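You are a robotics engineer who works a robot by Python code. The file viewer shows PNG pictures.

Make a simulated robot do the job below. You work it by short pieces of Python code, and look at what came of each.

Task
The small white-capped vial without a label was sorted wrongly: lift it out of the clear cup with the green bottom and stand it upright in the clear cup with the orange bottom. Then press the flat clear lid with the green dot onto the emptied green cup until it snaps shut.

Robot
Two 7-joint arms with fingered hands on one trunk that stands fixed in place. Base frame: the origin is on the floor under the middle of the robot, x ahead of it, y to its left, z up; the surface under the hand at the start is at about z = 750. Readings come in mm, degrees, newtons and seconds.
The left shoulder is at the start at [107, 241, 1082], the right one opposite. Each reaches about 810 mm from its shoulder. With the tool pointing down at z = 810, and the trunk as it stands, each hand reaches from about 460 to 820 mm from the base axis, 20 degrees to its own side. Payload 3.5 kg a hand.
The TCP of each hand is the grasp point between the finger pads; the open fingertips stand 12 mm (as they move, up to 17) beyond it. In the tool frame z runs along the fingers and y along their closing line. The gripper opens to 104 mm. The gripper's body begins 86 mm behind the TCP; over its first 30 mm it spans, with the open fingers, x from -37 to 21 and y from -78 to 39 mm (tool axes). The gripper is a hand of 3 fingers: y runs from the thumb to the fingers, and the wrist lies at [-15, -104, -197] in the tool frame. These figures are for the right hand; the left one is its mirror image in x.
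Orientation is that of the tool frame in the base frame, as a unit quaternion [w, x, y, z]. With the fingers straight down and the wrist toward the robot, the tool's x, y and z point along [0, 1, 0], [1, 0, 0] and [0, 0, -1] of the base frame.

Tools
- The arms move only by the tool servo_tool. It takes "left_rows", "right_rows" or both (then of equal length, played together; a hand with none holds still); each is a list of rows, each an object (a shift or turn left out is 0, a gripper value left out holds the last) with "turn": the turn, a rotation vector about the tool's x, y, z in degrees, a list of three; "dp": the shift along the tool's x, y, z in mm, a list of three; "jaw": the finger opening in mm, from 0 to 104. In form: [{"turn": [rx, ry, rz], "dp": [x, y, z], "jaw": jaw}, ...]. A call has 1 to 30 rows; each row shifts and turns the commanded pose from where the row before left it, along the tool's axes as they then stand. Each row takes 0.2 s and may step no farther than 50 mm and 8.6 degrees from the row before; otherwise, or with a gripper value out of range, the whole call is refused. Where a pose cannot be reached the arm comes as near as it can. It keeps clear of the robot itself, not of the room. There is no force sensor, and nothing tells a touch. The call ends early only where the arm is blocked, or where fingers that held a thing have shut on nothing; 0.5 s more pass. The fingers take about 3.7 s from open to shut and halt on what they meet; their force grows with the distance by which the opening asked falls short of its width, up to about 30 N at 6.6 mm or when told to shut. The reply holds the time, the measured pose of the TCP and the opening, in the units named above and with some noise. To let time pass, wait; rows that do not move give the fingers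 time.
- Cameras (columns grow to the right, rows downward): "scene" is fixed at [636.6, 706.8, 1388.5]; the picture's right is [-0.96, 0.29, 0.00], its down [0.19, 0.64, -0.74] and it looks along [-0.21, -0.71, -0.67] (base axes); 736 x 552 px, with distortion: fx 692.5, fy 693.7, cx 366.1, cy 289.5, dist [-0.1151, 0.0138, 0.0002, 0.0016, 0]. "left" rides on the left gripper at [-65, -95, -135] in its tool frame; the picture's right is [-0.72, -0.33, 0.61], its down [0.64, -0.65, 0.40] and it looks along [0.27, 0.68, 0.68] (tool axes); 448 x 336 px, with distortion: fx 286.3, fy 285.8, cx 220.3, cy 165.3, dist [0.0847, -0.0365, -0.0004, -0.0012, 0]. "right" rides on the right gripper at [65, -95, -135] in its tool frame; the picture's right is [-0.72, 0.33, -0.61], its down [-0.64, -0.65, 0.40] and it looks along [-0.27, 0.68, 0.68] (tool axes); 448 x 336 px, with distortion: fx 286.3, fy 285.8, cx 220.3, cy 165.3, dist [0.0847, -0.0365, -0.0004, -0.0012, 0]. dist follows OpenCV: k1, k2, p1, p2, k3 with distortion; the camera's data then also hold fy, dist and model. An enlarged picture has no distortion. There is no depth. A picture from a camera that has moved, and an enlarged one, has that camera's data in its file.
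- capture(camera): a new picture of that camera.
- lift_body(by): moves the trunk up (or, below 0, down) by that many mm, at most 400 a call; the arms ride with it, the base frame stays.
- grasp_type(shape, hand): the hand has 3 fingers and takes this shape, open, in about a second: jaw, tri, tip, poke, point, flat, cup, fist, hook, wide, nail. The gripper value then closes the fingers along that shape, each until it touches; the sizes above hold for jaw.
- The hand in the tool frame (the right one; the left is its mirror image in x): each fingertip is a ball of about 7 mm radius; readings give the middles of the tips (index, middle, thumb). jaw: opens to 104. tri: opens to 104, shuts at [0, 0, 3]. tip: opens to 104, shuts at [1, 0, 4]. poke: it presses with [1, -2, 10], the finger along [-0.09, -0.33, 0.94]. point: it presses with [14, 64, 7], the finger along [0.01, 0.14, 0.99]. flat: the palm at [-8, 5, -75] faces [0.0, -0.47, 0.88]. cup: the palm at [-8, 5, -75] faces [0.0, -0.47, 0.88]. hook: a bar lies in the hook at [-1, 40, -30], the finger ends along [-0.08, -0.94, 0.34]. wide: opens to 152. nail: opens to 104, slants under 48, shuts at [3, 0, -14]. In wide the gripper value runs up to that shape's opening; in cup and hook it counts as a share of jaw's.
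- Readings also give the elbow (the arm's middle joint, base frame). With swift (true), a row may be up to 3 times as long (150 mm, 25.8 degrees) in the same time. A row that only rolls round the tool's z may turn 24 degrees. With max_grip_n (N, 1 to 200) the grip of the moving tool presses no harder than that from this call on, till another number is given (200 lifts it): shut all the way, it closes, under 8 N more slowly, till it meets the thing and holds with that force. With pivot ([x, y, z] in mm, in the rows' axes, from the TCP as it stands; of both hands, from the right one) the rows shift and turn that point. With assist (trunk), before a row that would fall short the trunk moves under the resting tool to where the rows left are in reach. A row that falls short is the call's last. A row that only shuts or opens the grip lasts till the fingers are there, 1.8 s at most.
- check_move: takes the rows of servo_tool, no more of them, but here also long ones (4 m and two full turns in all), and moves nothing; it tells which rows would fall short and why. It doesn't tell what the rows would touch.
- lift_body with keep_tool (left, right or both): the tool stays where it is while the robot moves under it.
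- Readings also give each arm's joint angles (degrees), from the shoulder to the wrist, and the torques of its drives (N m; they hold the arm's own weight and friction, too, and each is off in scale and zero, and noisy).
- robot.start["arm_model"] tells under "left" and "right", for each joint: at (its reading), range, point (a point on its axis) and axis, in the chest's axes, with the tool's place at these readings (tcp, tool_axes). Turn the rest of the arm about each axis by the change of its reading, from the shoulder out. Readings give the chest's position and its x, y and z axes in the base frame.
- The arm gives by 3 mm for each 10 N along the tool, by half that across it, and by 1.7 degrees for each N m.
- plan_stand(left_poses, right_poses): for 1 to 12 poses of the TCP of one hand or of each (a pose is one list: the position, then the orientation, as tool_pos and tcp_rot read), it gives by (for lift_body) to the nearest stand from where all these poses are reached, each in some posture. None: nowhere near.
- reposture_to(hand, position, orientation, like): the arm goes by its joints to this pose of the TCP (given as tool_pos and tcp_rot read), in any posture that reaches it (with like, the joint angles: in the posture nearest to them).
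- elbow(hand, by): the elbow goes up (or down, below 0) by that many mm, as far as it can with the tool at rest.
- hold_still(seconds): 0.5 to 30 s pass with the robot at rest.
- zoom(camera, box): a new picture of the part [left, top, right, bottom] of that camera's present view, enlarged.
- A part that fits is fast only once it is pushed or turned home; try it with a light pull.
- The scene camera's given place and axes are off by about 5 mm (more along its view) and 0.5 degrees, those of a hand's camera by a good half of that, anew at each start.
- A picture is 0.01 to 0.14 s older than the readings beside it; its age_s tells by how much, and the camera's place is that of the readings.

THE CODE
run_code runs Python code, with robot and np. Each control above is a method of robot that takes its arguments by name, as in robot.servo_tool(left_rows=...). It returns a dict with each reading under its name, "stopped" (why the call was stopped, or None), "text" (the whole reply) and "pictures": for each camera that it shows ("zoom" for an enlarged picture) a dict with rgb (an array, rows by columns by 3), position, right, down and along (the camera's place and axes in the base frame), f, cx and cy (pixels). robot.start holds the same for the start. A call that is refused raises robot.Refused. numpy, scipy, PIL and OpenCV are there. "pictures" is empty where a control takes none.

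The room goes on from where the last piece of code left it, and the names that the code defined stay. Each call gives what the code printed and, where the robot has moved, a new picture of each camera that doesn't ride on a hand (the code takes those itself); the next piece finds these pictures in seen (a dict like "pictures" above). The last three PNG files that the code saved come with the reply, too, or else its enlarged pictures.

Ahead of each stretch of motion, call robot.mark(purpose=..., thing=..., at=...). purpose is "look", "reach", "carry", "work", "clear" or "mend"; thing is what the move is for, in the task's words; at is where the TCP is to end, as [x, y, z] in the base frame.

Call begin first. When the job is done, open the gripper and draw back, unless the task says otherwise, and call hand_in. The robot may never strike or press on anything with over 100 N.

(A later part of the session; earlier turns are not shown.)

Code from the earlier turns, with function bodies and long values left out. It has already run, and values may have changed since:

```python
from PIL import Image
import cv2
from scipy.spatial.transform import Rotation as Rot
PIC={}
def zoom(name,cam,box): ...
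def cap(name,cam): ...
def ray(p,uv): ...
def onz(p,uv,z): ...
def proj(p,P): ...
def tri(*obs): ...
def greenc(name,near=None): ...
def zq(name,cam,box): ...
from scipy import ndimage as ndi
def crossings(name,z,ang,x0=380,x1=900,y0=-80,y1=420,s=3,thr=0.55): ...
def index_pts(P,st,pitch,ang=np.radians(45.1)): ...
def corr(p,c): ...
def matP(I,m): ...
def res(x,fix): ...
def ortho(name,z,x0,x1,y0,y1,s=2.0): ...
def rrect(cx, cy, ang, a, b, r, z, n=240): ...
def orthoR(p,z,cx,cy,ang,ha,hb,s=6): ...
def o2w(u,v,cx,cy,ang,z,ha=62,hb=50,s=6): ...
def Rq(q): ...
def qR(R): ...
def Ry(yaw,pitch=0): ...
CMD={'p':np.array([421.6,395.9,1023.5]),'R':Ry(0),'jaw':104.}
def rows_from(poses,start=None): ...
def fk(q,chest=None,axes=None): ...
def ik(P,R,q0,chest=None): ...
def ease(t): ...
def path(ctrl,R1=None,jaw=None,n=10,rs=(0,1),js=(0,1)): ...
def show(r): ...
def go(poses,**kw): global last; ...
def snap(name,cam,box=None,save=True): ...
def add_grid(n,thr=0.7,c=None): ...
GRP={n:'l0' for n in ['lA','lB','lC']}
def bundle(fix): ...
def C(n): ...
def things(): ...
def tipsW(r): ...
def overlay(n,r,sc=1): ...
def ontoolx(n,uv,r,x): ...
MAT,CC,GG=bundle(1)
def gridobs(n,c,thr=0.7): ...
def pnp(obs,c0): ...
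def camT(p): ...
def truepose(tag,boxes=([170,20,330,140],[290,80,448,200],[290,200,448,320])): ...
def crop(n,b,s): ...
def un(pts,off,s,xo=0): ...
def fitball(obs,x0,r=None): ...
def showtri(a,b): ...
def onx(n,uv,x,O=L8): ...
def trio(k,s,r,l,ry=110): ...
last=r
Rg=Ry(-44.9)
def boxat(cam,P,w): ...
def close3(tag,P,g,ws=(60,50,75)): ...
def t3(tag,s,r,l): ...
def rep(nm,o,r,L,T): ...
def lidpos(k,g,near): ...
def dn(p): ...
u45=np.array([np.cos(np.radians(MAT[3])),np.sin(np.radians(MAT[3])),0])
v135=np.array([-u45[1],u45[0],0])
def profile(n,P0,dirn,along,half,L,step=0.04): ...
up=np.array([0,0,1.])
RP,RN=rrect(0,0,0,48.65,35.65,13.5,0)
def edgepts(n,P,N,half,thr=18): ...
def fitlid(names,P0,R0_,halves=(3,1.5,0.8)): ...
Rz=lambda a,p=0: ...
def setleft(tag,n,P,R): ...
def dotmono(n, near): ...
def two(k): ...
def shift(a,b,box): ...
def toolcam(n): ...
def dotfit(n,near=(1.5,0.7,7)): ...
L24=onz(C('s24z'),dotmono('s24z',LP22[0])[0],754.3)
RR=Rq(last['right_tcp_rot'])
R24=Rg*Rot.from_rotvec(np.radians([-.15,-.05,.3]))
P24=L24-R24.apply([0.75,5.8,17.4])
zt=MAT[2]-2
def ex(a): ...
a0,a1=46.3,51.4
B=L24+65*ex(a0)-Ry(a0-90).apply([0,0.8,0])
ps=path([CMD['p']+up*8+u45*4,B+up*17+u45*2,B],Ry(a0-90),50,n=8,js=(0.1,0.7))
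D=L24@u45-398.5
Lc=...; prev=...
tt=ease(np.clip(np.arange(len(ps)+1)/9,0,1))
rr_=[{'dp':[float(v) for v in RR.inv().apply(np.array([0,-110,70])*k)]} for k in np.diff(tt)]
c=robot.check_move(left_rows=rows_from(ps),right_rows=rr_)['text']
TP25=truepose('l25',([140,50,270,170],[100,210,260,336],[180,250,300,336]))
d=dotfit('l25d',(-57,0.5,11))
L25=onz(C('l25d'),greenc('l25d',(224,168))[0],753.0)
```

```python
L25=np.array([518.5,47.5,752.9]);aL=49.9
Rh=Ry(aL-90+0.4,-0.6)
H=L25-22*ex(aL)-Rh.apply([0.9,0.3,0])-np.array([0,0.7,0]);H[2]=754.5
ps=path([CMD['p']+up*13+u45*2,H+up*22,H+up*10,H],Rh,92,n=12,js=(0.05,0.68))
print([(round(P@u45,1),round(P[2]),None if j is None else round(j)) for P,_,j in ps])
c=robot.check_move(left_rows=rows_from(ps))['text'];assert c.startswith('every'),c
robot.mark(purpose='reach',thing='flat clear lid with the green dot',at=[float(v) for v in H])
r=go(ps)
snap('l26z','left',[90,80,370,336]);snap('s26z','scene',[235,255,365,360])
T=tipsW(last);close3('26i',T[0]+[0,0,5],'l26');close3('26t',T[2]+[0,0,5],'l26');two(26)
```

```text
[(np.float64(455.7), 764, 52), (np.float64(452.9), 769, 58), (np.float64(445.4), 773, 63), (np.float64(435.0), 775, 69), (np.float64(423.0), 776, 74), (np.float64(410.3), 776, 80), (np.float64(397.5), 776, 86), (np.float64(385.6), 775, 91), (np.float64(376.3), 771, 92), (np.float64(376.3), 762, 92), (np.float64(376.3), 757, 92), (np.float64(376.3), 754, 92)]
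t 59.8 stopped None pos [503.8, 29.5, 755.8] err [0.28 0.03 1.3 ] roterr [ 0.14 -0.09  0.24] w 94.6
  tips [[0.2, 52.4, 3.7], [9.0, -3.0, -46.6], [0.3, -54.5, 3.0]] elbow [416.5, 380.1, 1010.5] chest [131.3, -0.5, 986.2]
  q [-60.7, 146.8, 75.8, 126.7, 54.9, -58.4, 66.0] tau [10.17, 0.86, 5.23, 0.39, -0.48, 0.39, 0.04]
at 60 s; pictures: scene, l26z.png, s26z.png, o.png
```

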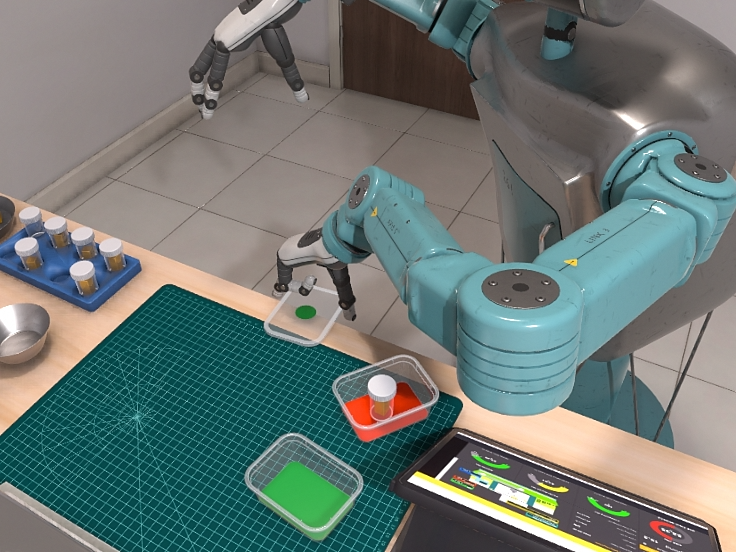

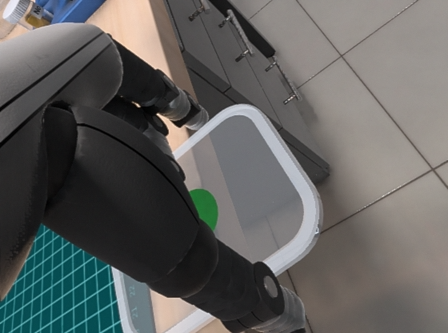

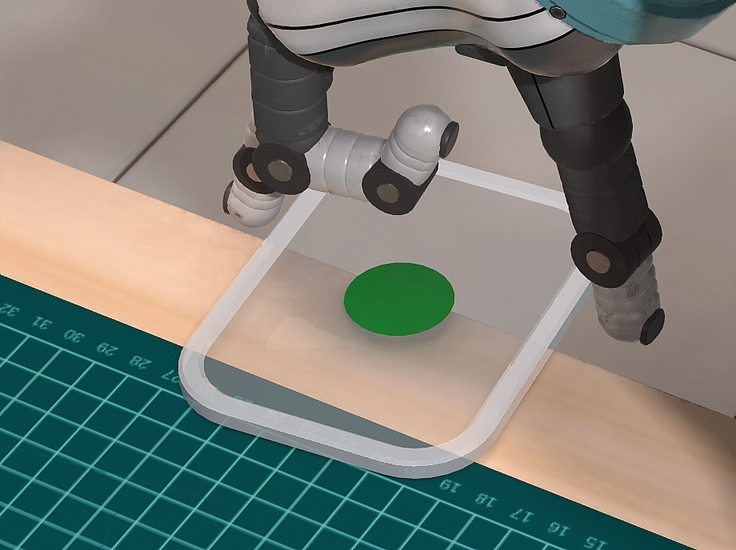

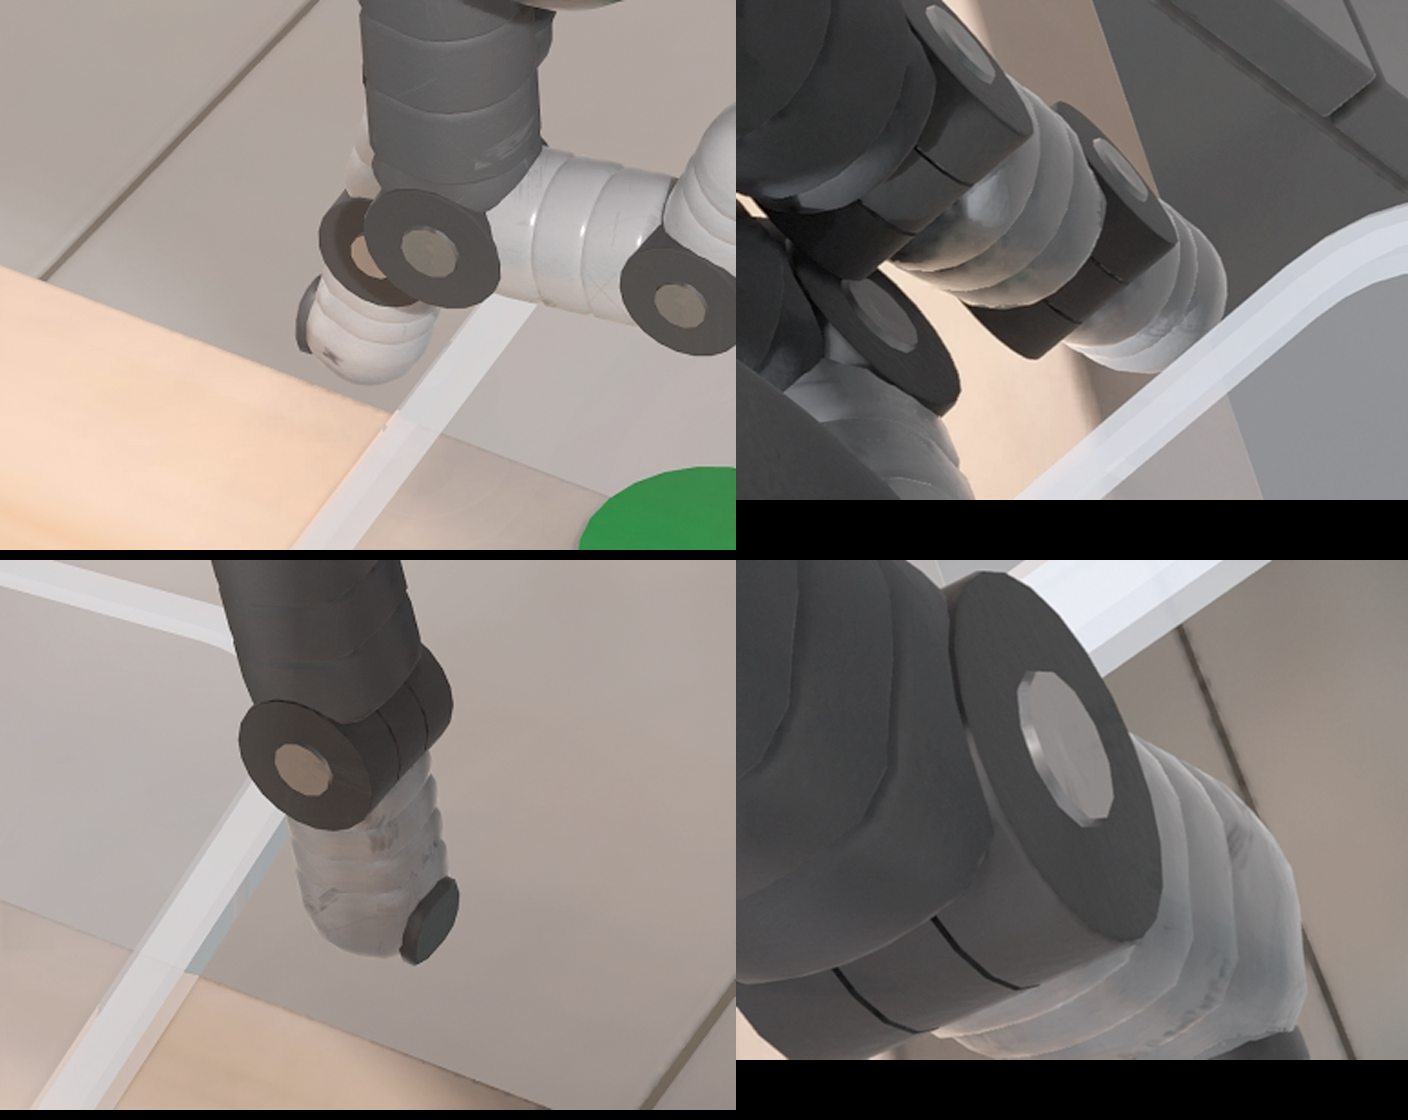

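```python
L26=onz(C('s26z'),dotmono('s26z',L25)[0],753.0);print(L26,L26@u45)
setleft('l26','l26z',CMD['p'],Rh)
for n in ['l26i','l26t']: GRP[n]='l26'
LPa=fitlid(['l26z'],L26,Rz(aL,-2.5));LPb=fitlid(['s26z'],L26,Rz(aL,-2.5))
print('lid in tool',Rh.inv().apply(LPa[0]-CMD['p']))
TP26=truepose('l26g',([110,225,230,336],[60,250,175,336]))
GRP['l26i']=GRP['l26t']='l26'
i26=[('s26i',[(312,352),(328,373),(352,383),(380,383),(410,368),(429,340)]),('l26i',un([(1105,366),(1140,373),(1224,315),(1226,285),(1215,252)],(0,0),1.5,736))]
t26=[('s26t',dn([(299,905),(310,933),(330,949),(360,956),(390,957),(449,865)])),('l26t',un(dn([(1230,785),(1268,828),(1294,873),(1303,930),(1306,985)]),(0,0),1.5,736))]
RL=Rz(aL,-2.55)
for P,R in [(CMD['p']+(L26-LPa[0]),Rh),TP26,(CMD['p']+[0,0.7,0.7],Rh)]:
    setleft('l26','l26z',P,R);print(P-CMD['p'])
    for o,rad,sg in [(i26,7,1),(t26,8.24,-1)]:
        b,e=fitball(o,P+R.apply([0,53*sg,4]),rad);print('  lid frame',RL.inv().apply(b[:3]-L26),e,'u',round(b[:3]@u45,1),'tool',R.inv().apply(b[:3]-P))
```

```text
[517.69  45.08 753.  ] 397.3504442545769
lid [518.63  45.38 752.03] yaw,pitch,roll [51.82 -2.56 -0.27] n 89 mad 0.1
lid [517.56  46.64 754.28] yaw,pitch,roll [51.66 -2.82 -0.64] n 98 mad 0.065
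lid in tool [21.89  1.44  2.48]
l26g true [503.12  29.47 755.24] minus cmd [-0.41  0.    0.74] rot [ 0.14 -0.08  0.27] rms 0.14 [16, 38]
[-0.94 -0.3   0.97]
  lid frame [-20.65 -53.05  -1.74] 0.1 u 381.3 tool [ 0.96 54.31  5.69]
  lid frame [-21.41  53.81  -1.65] 0.19 u 371.6 tool [  0.96 -52.54   4.52]
[-0.41  0.    0.74]
  lid frame [-20.53 -52.93  -1.65] 0.11 u 381.4 tool [ 0.77 53.99  5.23]
  lid frame [-20.84  53.97  -1.05] 0.18 u 372.1 tool [  0.68 -52.91   3.79]
[0.  0.7 0.7]
  lid frame [-19.73 -52.36  -0.91] 0.15 u 382.1 tool [ 0.48 53.56  4.55]
  lid frame [-20.48  54.17  -0.71] 0.18 u 372.5 tool [  0.47 -52.97   3.27]
at 60 s; pictures: 373_zoom.png, 374_zoom.png
```

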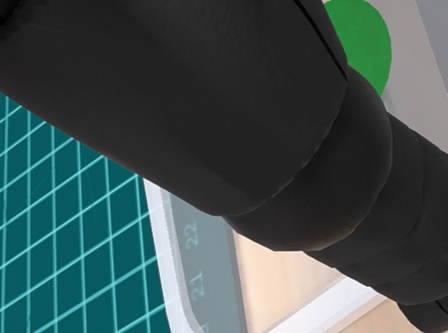

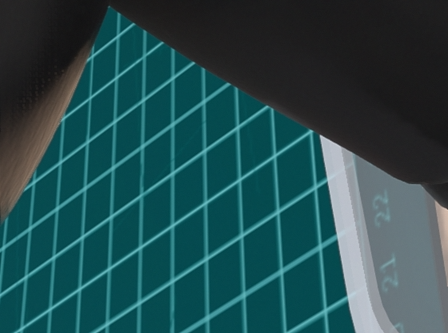

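```python
aL=51.7
Rh=Ry(-38.0,-0.7)
H2=H+Rh.apply([0,1.4,0]);H2[2]=H[2]-1.0
ps=path([H2],Rh,87,n=2)
ps+=[(H2,Rh,83),(H2,Rh,76),(H2,Rh,None)]
c=robot.check_move(left_rows=rows_from(ps))['text'];assert c.startswith('every'),c
r=go(ps,max_grip_n=7)
snap('l27z','left',[90,80,370,336]);snap('s27z','scene',[235,255,365,360])
close3('27i',T[0]+[0,0,5],'l27');close3('27t',T[2]+[0,0,5],'l27');two(27)
def lidintool(n,tag,g):
    P,R=CMD['p'],CMD['R'];setleft(tag,n,P,R)
    Lp,Lr=fitlid([n],P+R.apply(g[0]),R*g[1])
    out=(R.inv().apply(Lp-P),R.inv()*Lr);print('  in tool',out[0],np.degrees((out[1]*Rot.from_euler('x',180,degrees=True)).as_rotvec()));return out
LT26=(Ry(-39.7,-0.6).inv().apply(LPa[0]-H),Ry(-39.7,-0.6).inv()*LPa[1])
LT27=lidintool('l27z','l27',(np.array([21.9,0.5,1.5]),Rh.inv()*LPa[1]))
```

```text
t 61.7 stopped None pos [505.5, 28.0, 754.3] err [ 0.87 -0.61  0.8 ] roterr [-0.02  0.16  0.56] w 88.9
  tips [[0.9, 48.1, 5.0], [9.2, -3.1, -56.7], [0.3, -46.2, 4.5]] elbow [416.6, 381.6, 993.4] chest [131.2, -0.5, 986.7]
  q [-63.7, 146.8, 78.4, 126.8, 53.1, -61.4, 66.7] tau [10.57, 0.61, 5.52, 0.31, -0.42, 0.3, 0.03]
lid [520.09  44.12 753.18] yaw,pitch,roll [51.93 -4.31  0.66] n 89 mad 0.085
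  in tool [21.74  2.63  0.36] [1.36 4.31 0.07]
at 62 s; pictures: scene, l27z.png, s27z.png, o.png
```

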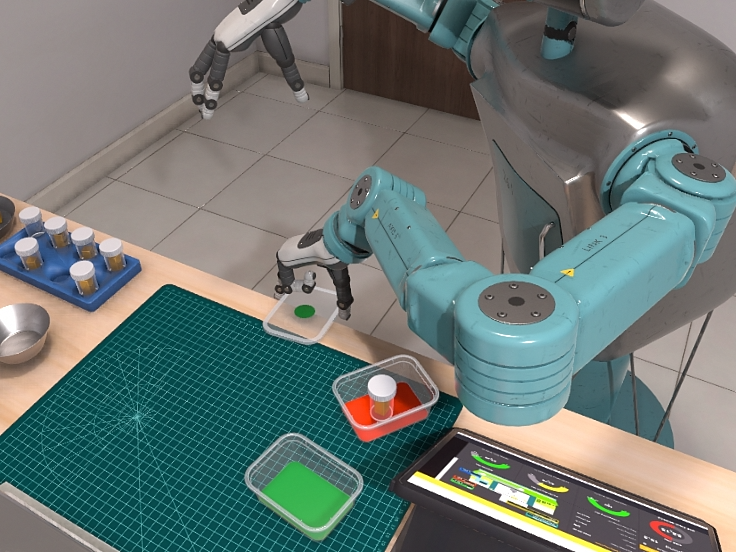

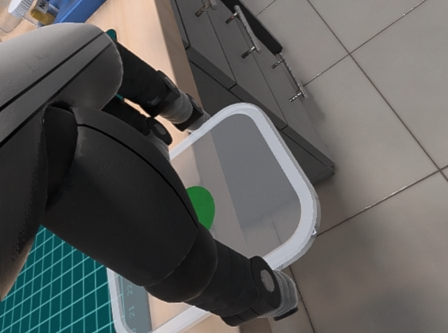

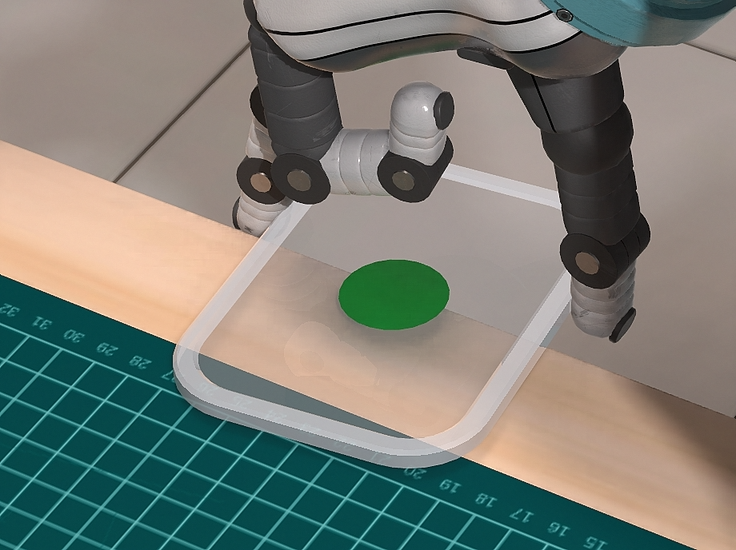

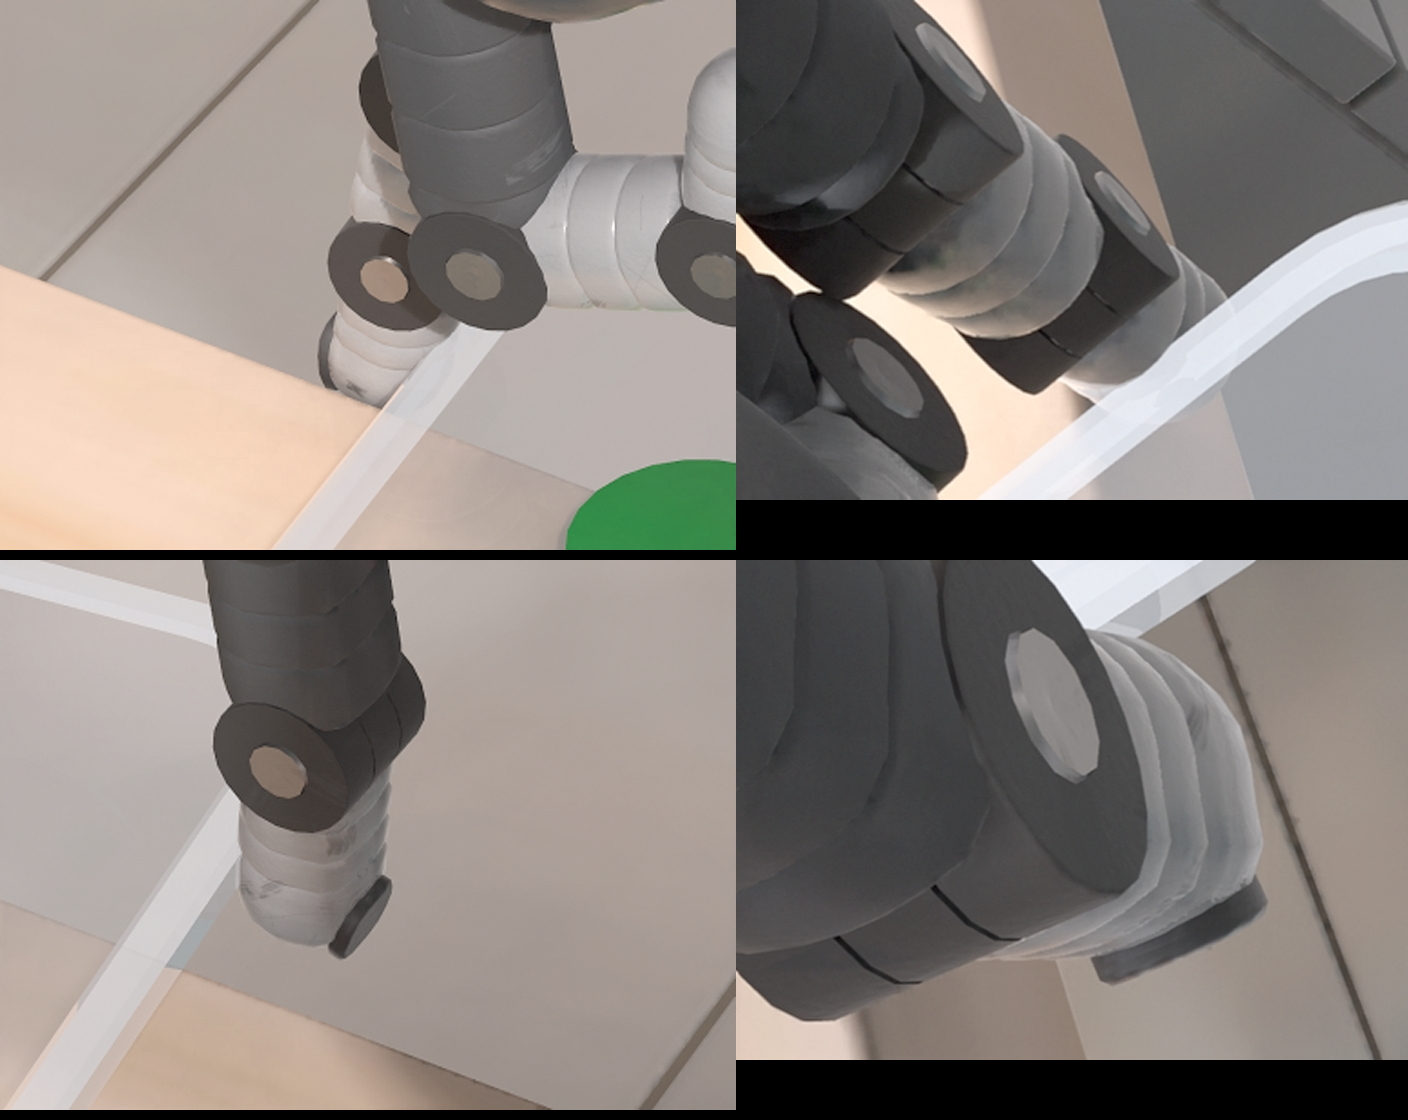

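```python
robot.mark(purpose='carry',thing='flat clear lid with the green dot',at=[594,298,794])
ps=path([H2+up*12+u45*1,H2+up*18+u45*20,H2+up*20+u45*75],n=7)
print([(round((P-H2)@u45,1),round(P[2]-H2[2],1)) for P,_,j in ps])
c=robot.check_move(left_rows=rows_from(ps))['text'];assert c.startswith('every'),c
r=go(ps)
snap('l28z','left',[90,80,370,336]);snap('s28z','scene',[215,275,345,380])
LT28=lidintool('l28z','l28',LT27)
```

```text
[(np.float64(0.8), np.float64(4.6)), (np.float64(7.9), np.float64(13.9)), (np.float64(23.9), np.float64(17.1)), (np.float64(41.8), np.float64(18.5)), (np.float64(58.3), np.float64(19.3)), (np.float64(70.3), np.float64(19.8)), (np.float64(75.0), np.float64(20.0))]
t 63.5 stopped None pos [558.9, 81.5, 773.6] err [ 1.33 -0.23  0.1 ] roterr [-0.12  0.11  0.56] w 89.0
  tips [[0.9, 48.1, 5.0], [8.4, -2.9, -58.1], [0.3, -46.2, 4.5]] elbow [390.3, 413.8, 1032.3] chest [131.5, -0.5, 986.0]
  q [-53.4, 139.4, 70.3, 119.1, 65.7, -48.5, 51.8] tau [10.45, 0.64, 5.4, -0.02, -0.38, 0.42, 0.07]
lid [570.47  98.93 777.05] yaw,pitch,roll [48.1  -0.61  0.83] n 89 mad 0.214
  in tool [21.5  -0.37 -3.56] [1.51 0.62 3.9 ]
at 64 s; pictures: scene, l28z.png, s28z.png
```

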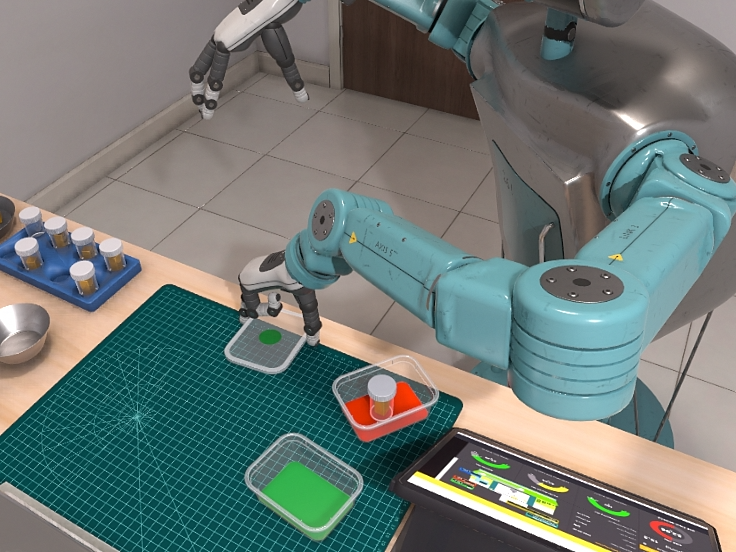

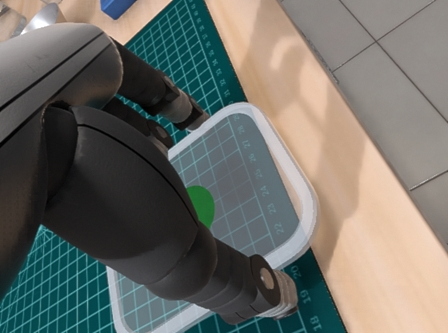

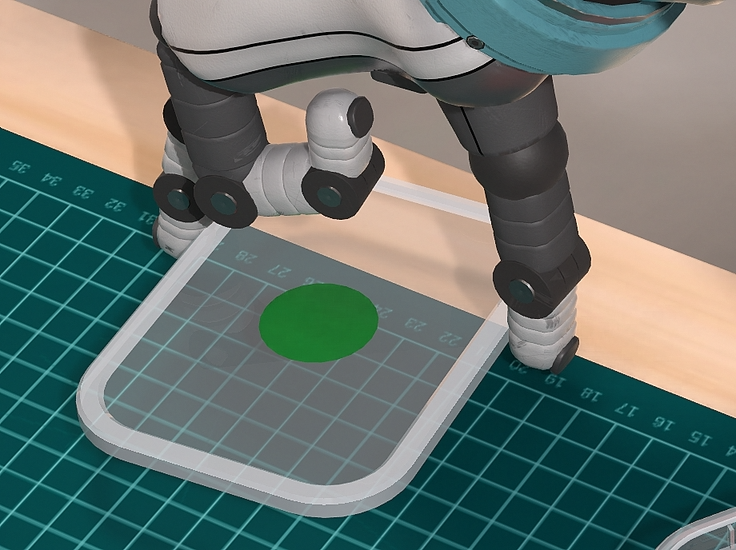

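```python
def edgepts(n,P,N,half,thr=18):
    p=C(n);g=PIC[n]['rgb'][...,0].astype(float)*0.5+PIC[n]['rgb'][...,2].astype(float)*0.5;H,W=g.shape;s=np.arange(-half-2.4,half+2.4,0.08);out=[]
    for i in range(len(P)):
        uv=proj(p,P[i]+s[:,None]*N[i])
        if uv.min()<1 or uv[:,0].max()>W-2 or uv[:,1].max()>H-2: continue
        v=ndi.map_coordinates(g,[uv[:,1],uv[:,0]],order=1);v=ndi.median_filter(v,15);d=ndi.gaussian_filter1d(v,4,order=1);d[:30]=0;d[-30:]=0
        k=np.argmax(d)
        if k<=30 or k>=len(s)-31: continue
        if np.percentile(v[k+8:k+30],20)-np.median(v[k-30:k-8])<thr or np.median(v[k-30:k-8])<60: continue
        out.append((i,uv[k]))
    return out
LT28=lidintool('l28z','l28',LT27)
TP28=truepose('l28g',([110,225,230,336],[60,250,175,336],[140,50,250,135]))
setleft('l28','l28z',*TP28)
LP28=fitlid(['l28z','s28z'],TP28[0]+TP28[1].apply(LT27[0]),TP28[1]*LT27[1],halves=(2,1.2,0.8))
def intool(TP,LP):
    out=(TP[1].inv().apply(LP[0]-TP[0]),TP[1].inv()*LP[1]);print('  in tool',out[0],np.degrees((out[1]*Rot.from_euler('x',180,degrees=True)).as_rotvec()));return out
LT28=intool(TP28,LP28)
def drawlid(n,LP,sc=1,extra=()):
    im=cv2.resize(PIC[n]['rgb'].copy(),None,fx=sc,fy=sc,interpolation=cv2.INTER_CUBIC);t=np.linspace(0,2*np.pi,60)
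    for Q,col in [(LP[1].apply(q)+LP[0],(255,0,0)) for q in (RP,rrect(0,0,0,54.6,41.65,19.5,0)[0],14*np.c_[np.cos(t),np.sin(t),0*t])]+[(q,(255,255,0)) for q in extra]:
        for u,v in (proj(C(n),Q[::2])+0.5)*sc-0.5: cv2.circle(im,(int(round(u*4)),int(round(v*4))),4,col,-1,cv2.LINE_AA,2)
    return im
Image.fromarray(np.hstack([drawlid('l28z',LP28,2)[:660],drawlid('s28z',LP28,1.2)[:660]])).save('o.png')
Image.fromarray(cv2.resize(np.dstack([PIC['l27z']['rgb'][...,2],PIC['l28z']['rgb'][...,2],PIC['l28z']['rgb'][...,2]]),None,fx=2,fy=2)).save('o2.png')
```

```text
lid [571.32  97.89 775.9 ] yaw,pitch,roll [52.08 -4.15  1.34] n 75 mad 0.129
  in tool [21.2   0.92 -2.39] [ 2.04  4.15 -0.1 ]
l28g true [558.93  82.34 774.38] minus cmd [1.36 0.61 0.88] rot [-0.21  0.07  0.52] rms 0.1 [23, 51, 41]
lid [573.67  97.91 775.19] yaw,pitch,roll [51.73 -4.39  0.28] n 192 mad 0.121
  in tool [21.37  1.85 -0.75] [ 1.21  4.31 -0.23]
at 64 s; pictures: o.png, o2.png
```

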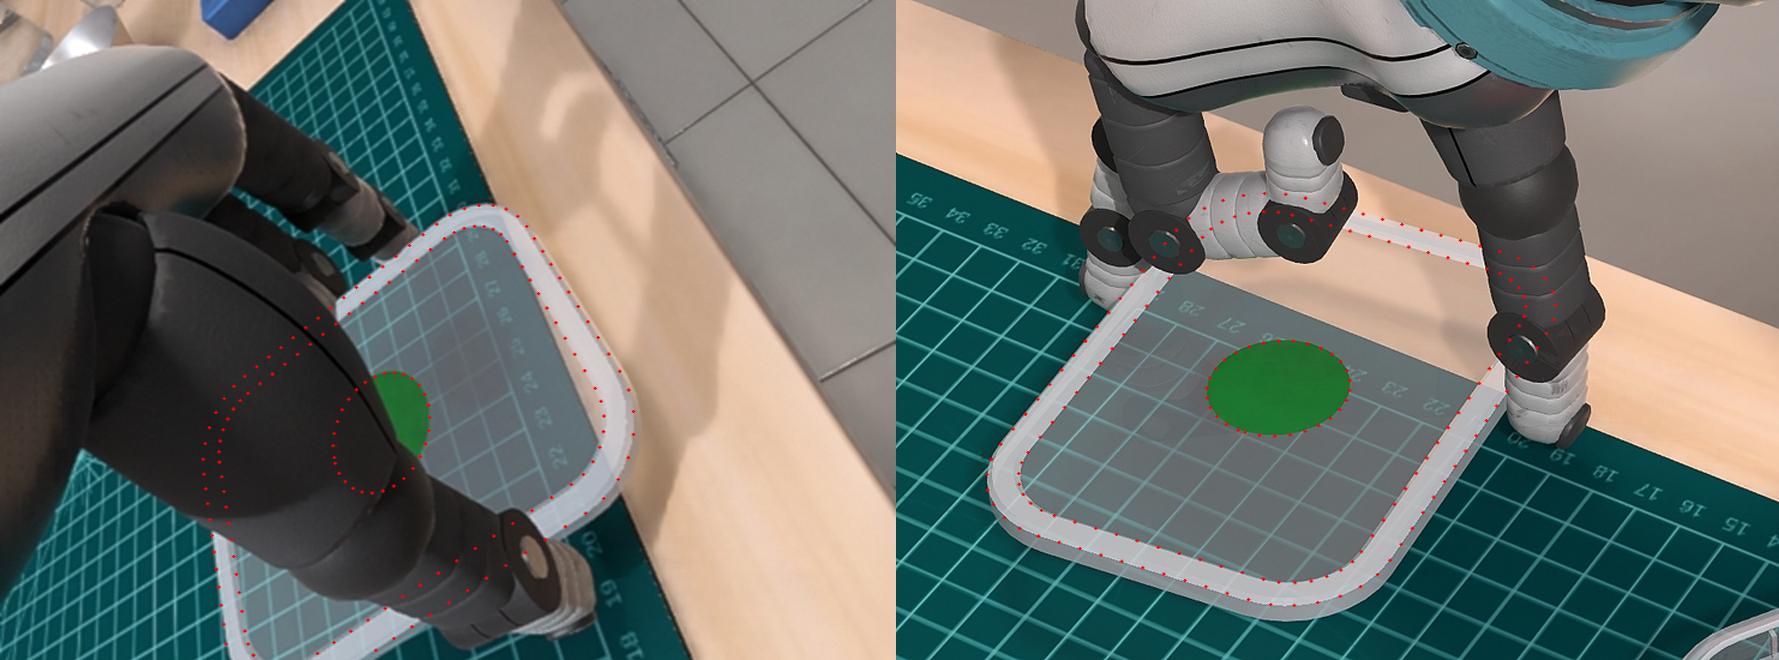

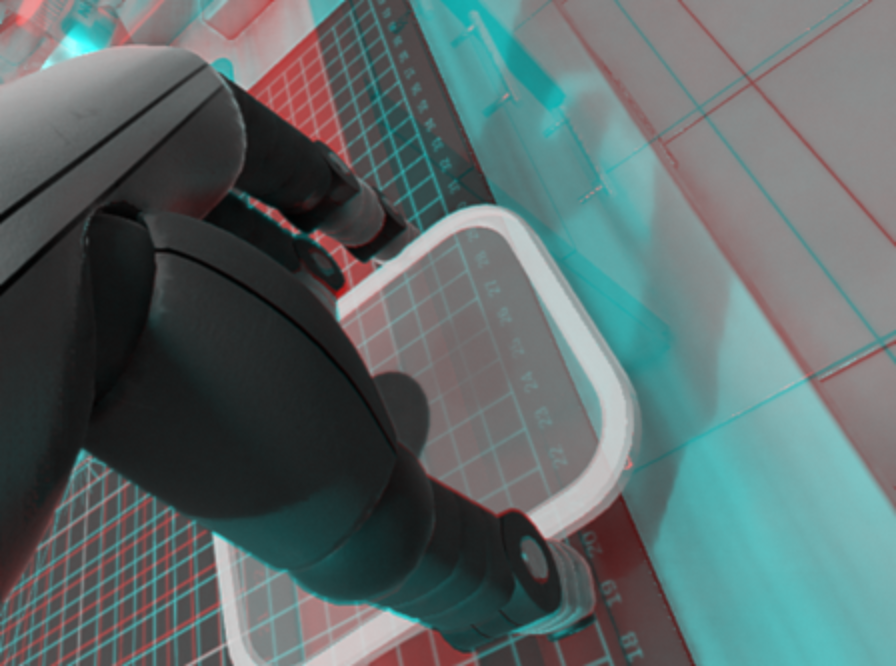

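```python
CUP=np.array([581.86,315.46,789.43]);aC=125.48
def tcp_for(Lp,Lr,LT):
    R=Lr*LT[1].inv();return np.array(Lp)-R.apply(LT[0]),R
Pt,Rt=tcp_for([CUP[0],CUP[1],806],Rz(aC),LT28)
Rc=Rt*Rot.from_rotvec(np.radians([0.1,-0.05,-0.45]));Pc=Pt-[1.0,0.3,0.4]
print(Pc)
ps=path([[580,120,815],[612,215,832],[Pc[0],Pc[1],828],Pc],Rc,n=17,rs=(0.05,0.85))
print([P.round(0) for P,_,j in ps])
c=robot.check_move(left_rows=rows_from(ps))['text'];assert c.startswith('every'),c
robot.mark(purpose='carry',thing='flat clear lid with the green dot',at=[float(Pc[0]),float(Pc[1]),float(Pc[2]-12)])
r=go(ps)
snap('l29z','left',[90,80,370,336]);snap('s29z','scene',[230,415,380,545])
```

```text
[591.68 296.64 806.41]
[array([558.,  83., 775.]), array([561.,  88., 780.]), array([565.,  95., 787.]), array([571., 106., 796.]), array([577., 119., 805.]), array([584., 135., 813.]), array([591., 153., 820.]), array([598., 174., 825.]), array([603., 195., 828.]), array([606., 217., 830.]), array([605., 238., 830.]), array([602., 257., 830.]), array([598., 273., 828.]), array([594., 286., 823.]), array([592., 294., 816.]), array([592., 296., 809.]), array([592., 297., 806.])]
t 67.3 stopped None pos [592.4, 297.0, 806.8] err [0.72 0.36 0.39] roterr [-0.07  0.07  0.62] w 89.0
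  tips [[0.9, 48.1, 5.0], [8.4, -2.9, -58.1], [0.3, -46.2, 4.5]] elbow [321.8, 481.9, 1037.6] chest [131.5, -0.5, 985.9]
  q [-46.4, 122.1, 67.7, 120.5, 59.7, -82.9, 101.8] tau [9.07, 2.45, 5.24, -0.45, -0.7, 0.09, 0.0]
at 67 s; pictures: scene, l29z.png, s29z.png
```

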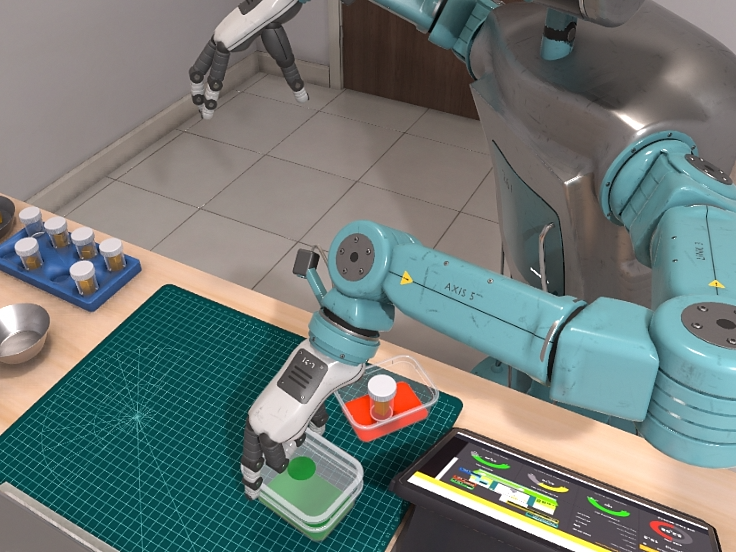

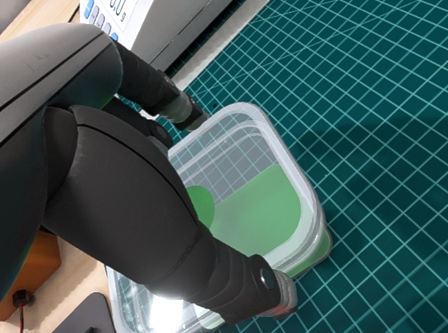

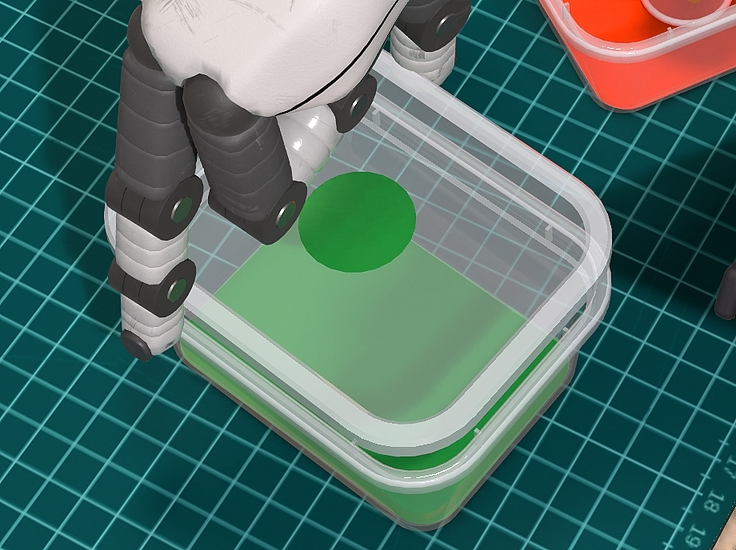

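```python
GB=([270,0,448,135],[290,110,448,230],[300,220,448,336])
TP29=truepose('l29g',GB)
setleft('l29','l29z',*TP29)
pr=(TP29[0]+TP29[1].apply(LT28[0]),TP29[1]*LT28[1]);print('pred',pr[0],pr[1].as_euler('ZYX',degrees=True))
LP29=fitlid(['l29z','s29z'],*pr,halves=(1.5,1.0,0.8));LT29=intool(TP29,LP29)
print(onz(C('s29z'),(357,221.5),LP29[0][2]+0.25))
# cup centre again, from the first pictures
a=onz(C('s18g'),proj(C('s18g'),o2w(946-744,83,581.86,315.46,-54.52,789.43))[0],789.43)
rb=np.array([o2w(u-744,v,581.86,315.46,-54.52,789.43) for u,v in [(946,83),(1282,82),(1408,196),(1408,395),(1283,513),(947,513),(822,395),(822,198)]]);print('ribs now',rb.mean(0))
rim=rrect(CUP[0],CUP[1],aC,53.2,40.2,18.5,790.5)[0]
Image.fromarray(np.hstack([drawlid('l29z',LP29,2.4,[rim])[:790],drawlid('s29z',LP29,1.45,[rim])[:790]])).save('o.png')
Image.fromarray(np.hstack([orthoR(C(n),790.5,CUP[0],CUP[1],-54.52,62,50,8) for n in ['s_green','l_green']])).save('o2.png')
```

```text
l29g true [593.18 295.38 807.19] minus cmd [ 1.5  -1.26  0.77] rot [-0.15  0.02  0.44] rms 0.21 [169, 84, 38]
pred [582.36 313.9  806.36] [125.49   0.03  -0.05]
lid [582.39 314.09 806.06] yaw,pitch,roll [125.33   0.31  -0.65] n 172 mad 0.086
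  in tool [21.53  1.98 -0.46] [ 0.61  4.03 -0.05]
[582.6  313.95 806.31]
ribs now [582.16 315.93 789.43]
at 67 s; pictures: o2.png
```

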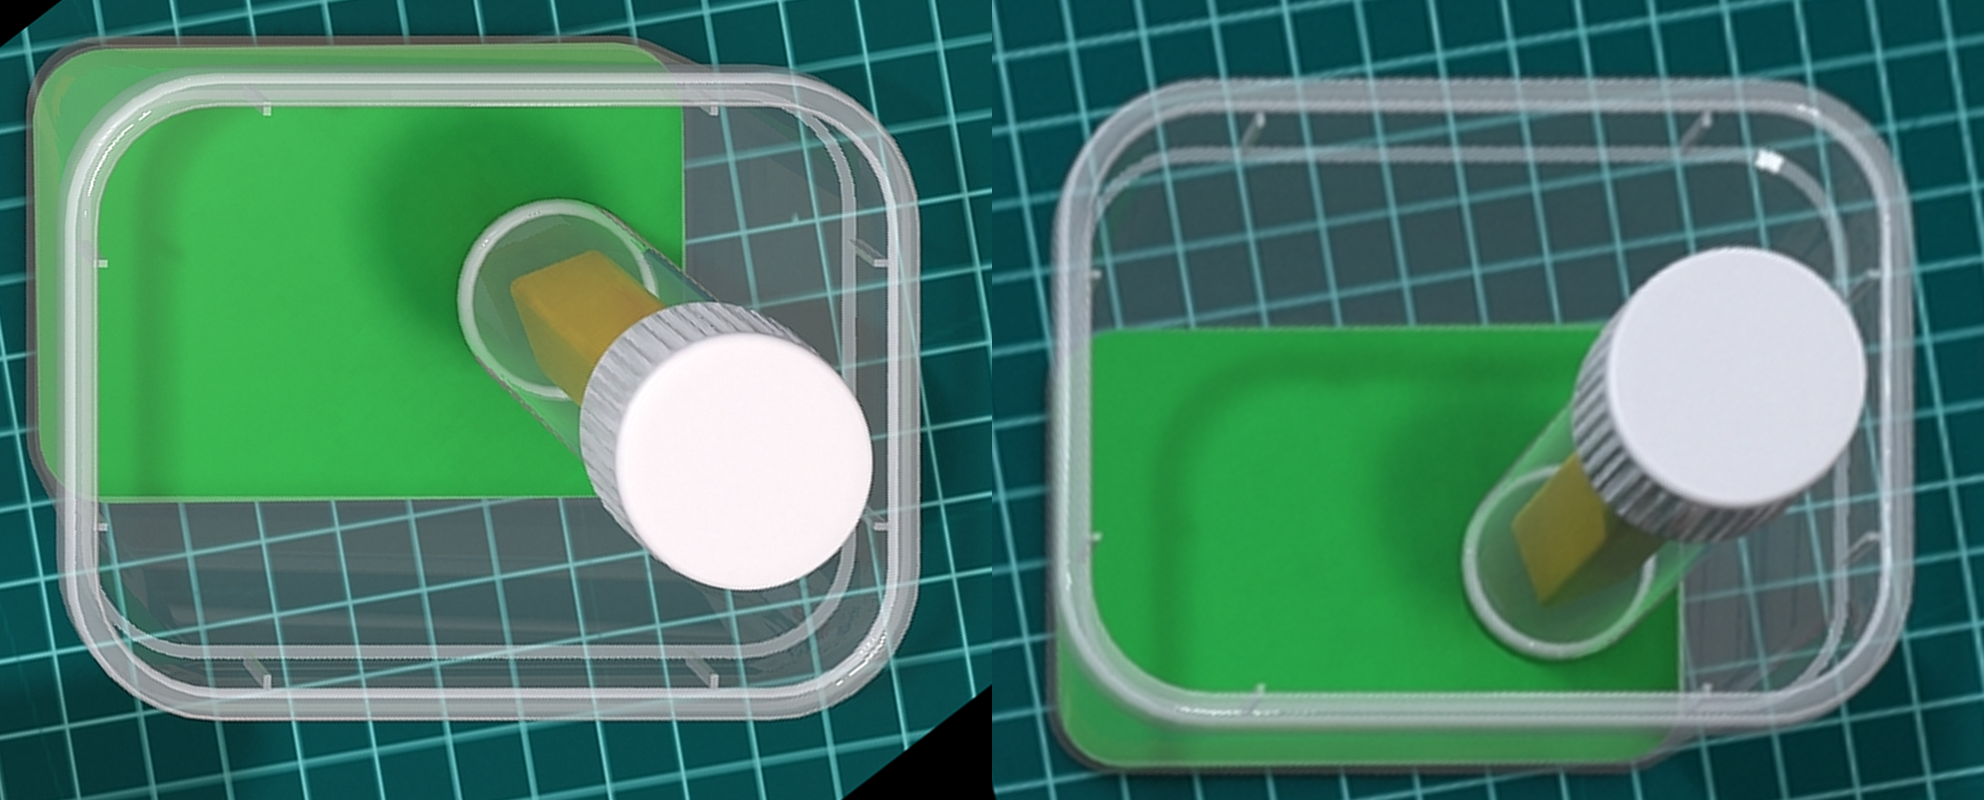

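```python
CUP=np.array([582.1,315.9,789.43])
Lnow=(np.array([582.4,314.0,806.2]),Rot.from_euler('ZYX',[125.4,0.17,-0.35],degrees=True))
def retarget(Lnow,Lp,Lr):
    dR=Lr*Lnow[1].inv();return np.array(Lp)+dR.apply(CMD['p']-Lnow[0]),dR*CMD['R']
Pc,Rc=retarget(Lnow,[CUP[0],CUP[1],793.3],Rz(aC))
r=go(path([Pc+up*8,Pc],Rc,n=5,rs=(0,0.6)))
def lidcheck(k,guess=None):
    TP=truepose(f'l{k}g',GB)
    snap(f'l{k}z','left',[150,110,370,336],False);snap(f's{k}z','scene',[235,425,375,545],False);setleft(f'l{k}',f'l{k}z',*TP)
    pr=guess or (TP[0]+TP[1].apply(LT29[0]),TP[1]*LT29[1]);print('pred',pr[0],pr[1].as_euler('ZYX',degrees=True))
    LP=fitlid([f'l{k}z',f's{k}z'],*pr,halves=(1.2,0.8))
    A=cv2.resize(PIC[f'l{k}z']['rgb'],None,fx=2.4,fy=2.4,interpolation=cv2.INTER_CUBIC)[:790];B_=cv2.resize(PIC[f's{k}z']['rgb'],None,fx=1.45,fy=1.45,interpolation=cv2.INTER_CUBIC)[:790]
    Image.fromarray(np.hstack([A,B_])).save(f'c{k}.png')
    return TP,LP
TP30,LP30=lidcheck(30);intool(TP30,LP30)
snap('s30c','scene',[290,500,350,545])
```

```text
t 68.5 stopped None pos [593.6, 298.4, 793.5] err [ 2.2  -0.16  0.03] roterr [-0.41 -0.1   0.62] w 89.0
  tips [[0.9, 48.1, 5.0], [8.4, -2.9, -58.1], [0.3, -46.2, 4.5]] elbow [322.6, 482.5, 1032.8] chest [131.5, -0.5, 985.8]
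  q [-47.6, 122.0, 66.6, 120.5, 57.9, -81.7, 102.8] tau [9.46, 3.22, 5.42, -0.1, -0.64, 0.05, 0.02]
l30g true [593.71 297.43 794.39] minus cmd [ 2.31 -1.12  0.91] rot [-0.49 -0.19  0.54] rms 0.21 [157, 70, 34]
pred [582.92 316.14 793.25] [125.33   0.35  -0.64]
lid [583.19 316.23 793.31] yaw,pitch,roll [125.76   1.16  -1.6 ] n 138 mad 0.113
  in tool [21.44  2.26 -0.52] [-0.36  3.23 -0.46]
at 69 s; pictures: scene, s30c.png
```

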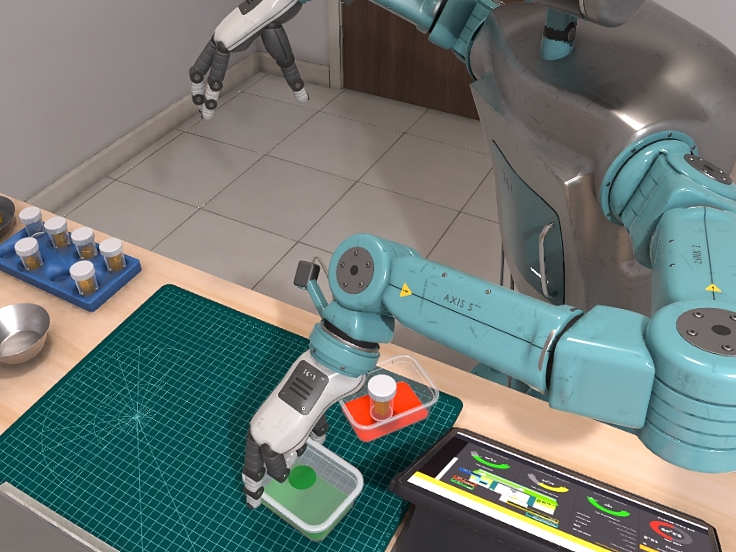

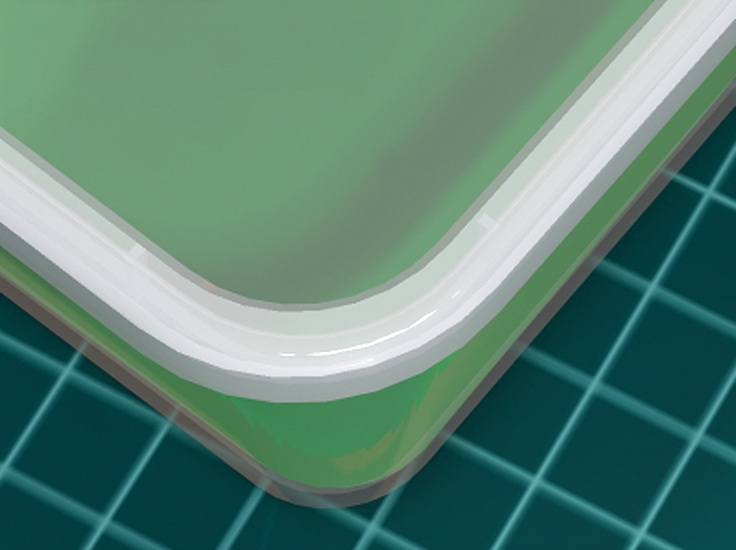

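View /workdir/runs/start0/c30.png

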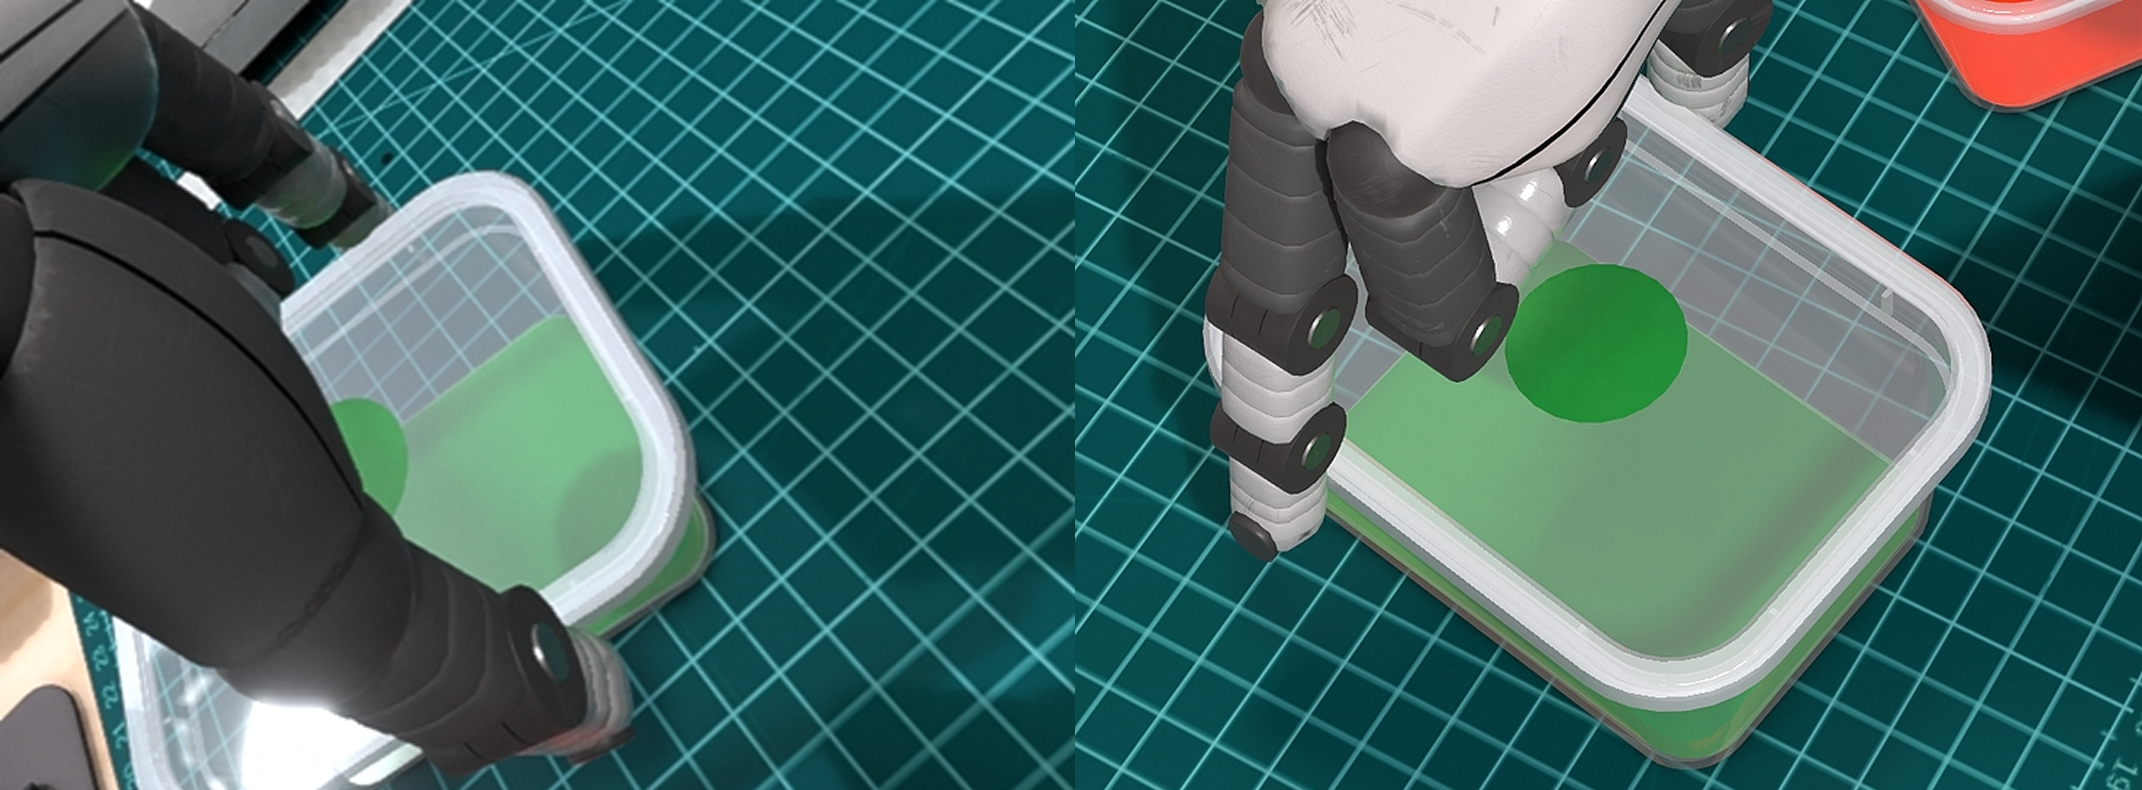

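```python
for n,uvs in [('s_cc',[(150,245),(497,214)]),('s30c',[(137,252),(487,221)])]: print([onz(C(n),uv,789.43) for uv in uvs])
Image.fromarray(np.hstack([orthoR(C(n),789.43,583.1,316.3,-54.52,62,50,8) for n in ['s30z','l30z']])).save('oo30.png')
```

```text
[array([594.54, 359.41, 789.43]), array([567.15, 364.93, 789.43])]
[array([595.68, 359.71, 789.43]), array([568.08, 365.29, 789.43])]
at 69 s; pictures: oo30.png
```

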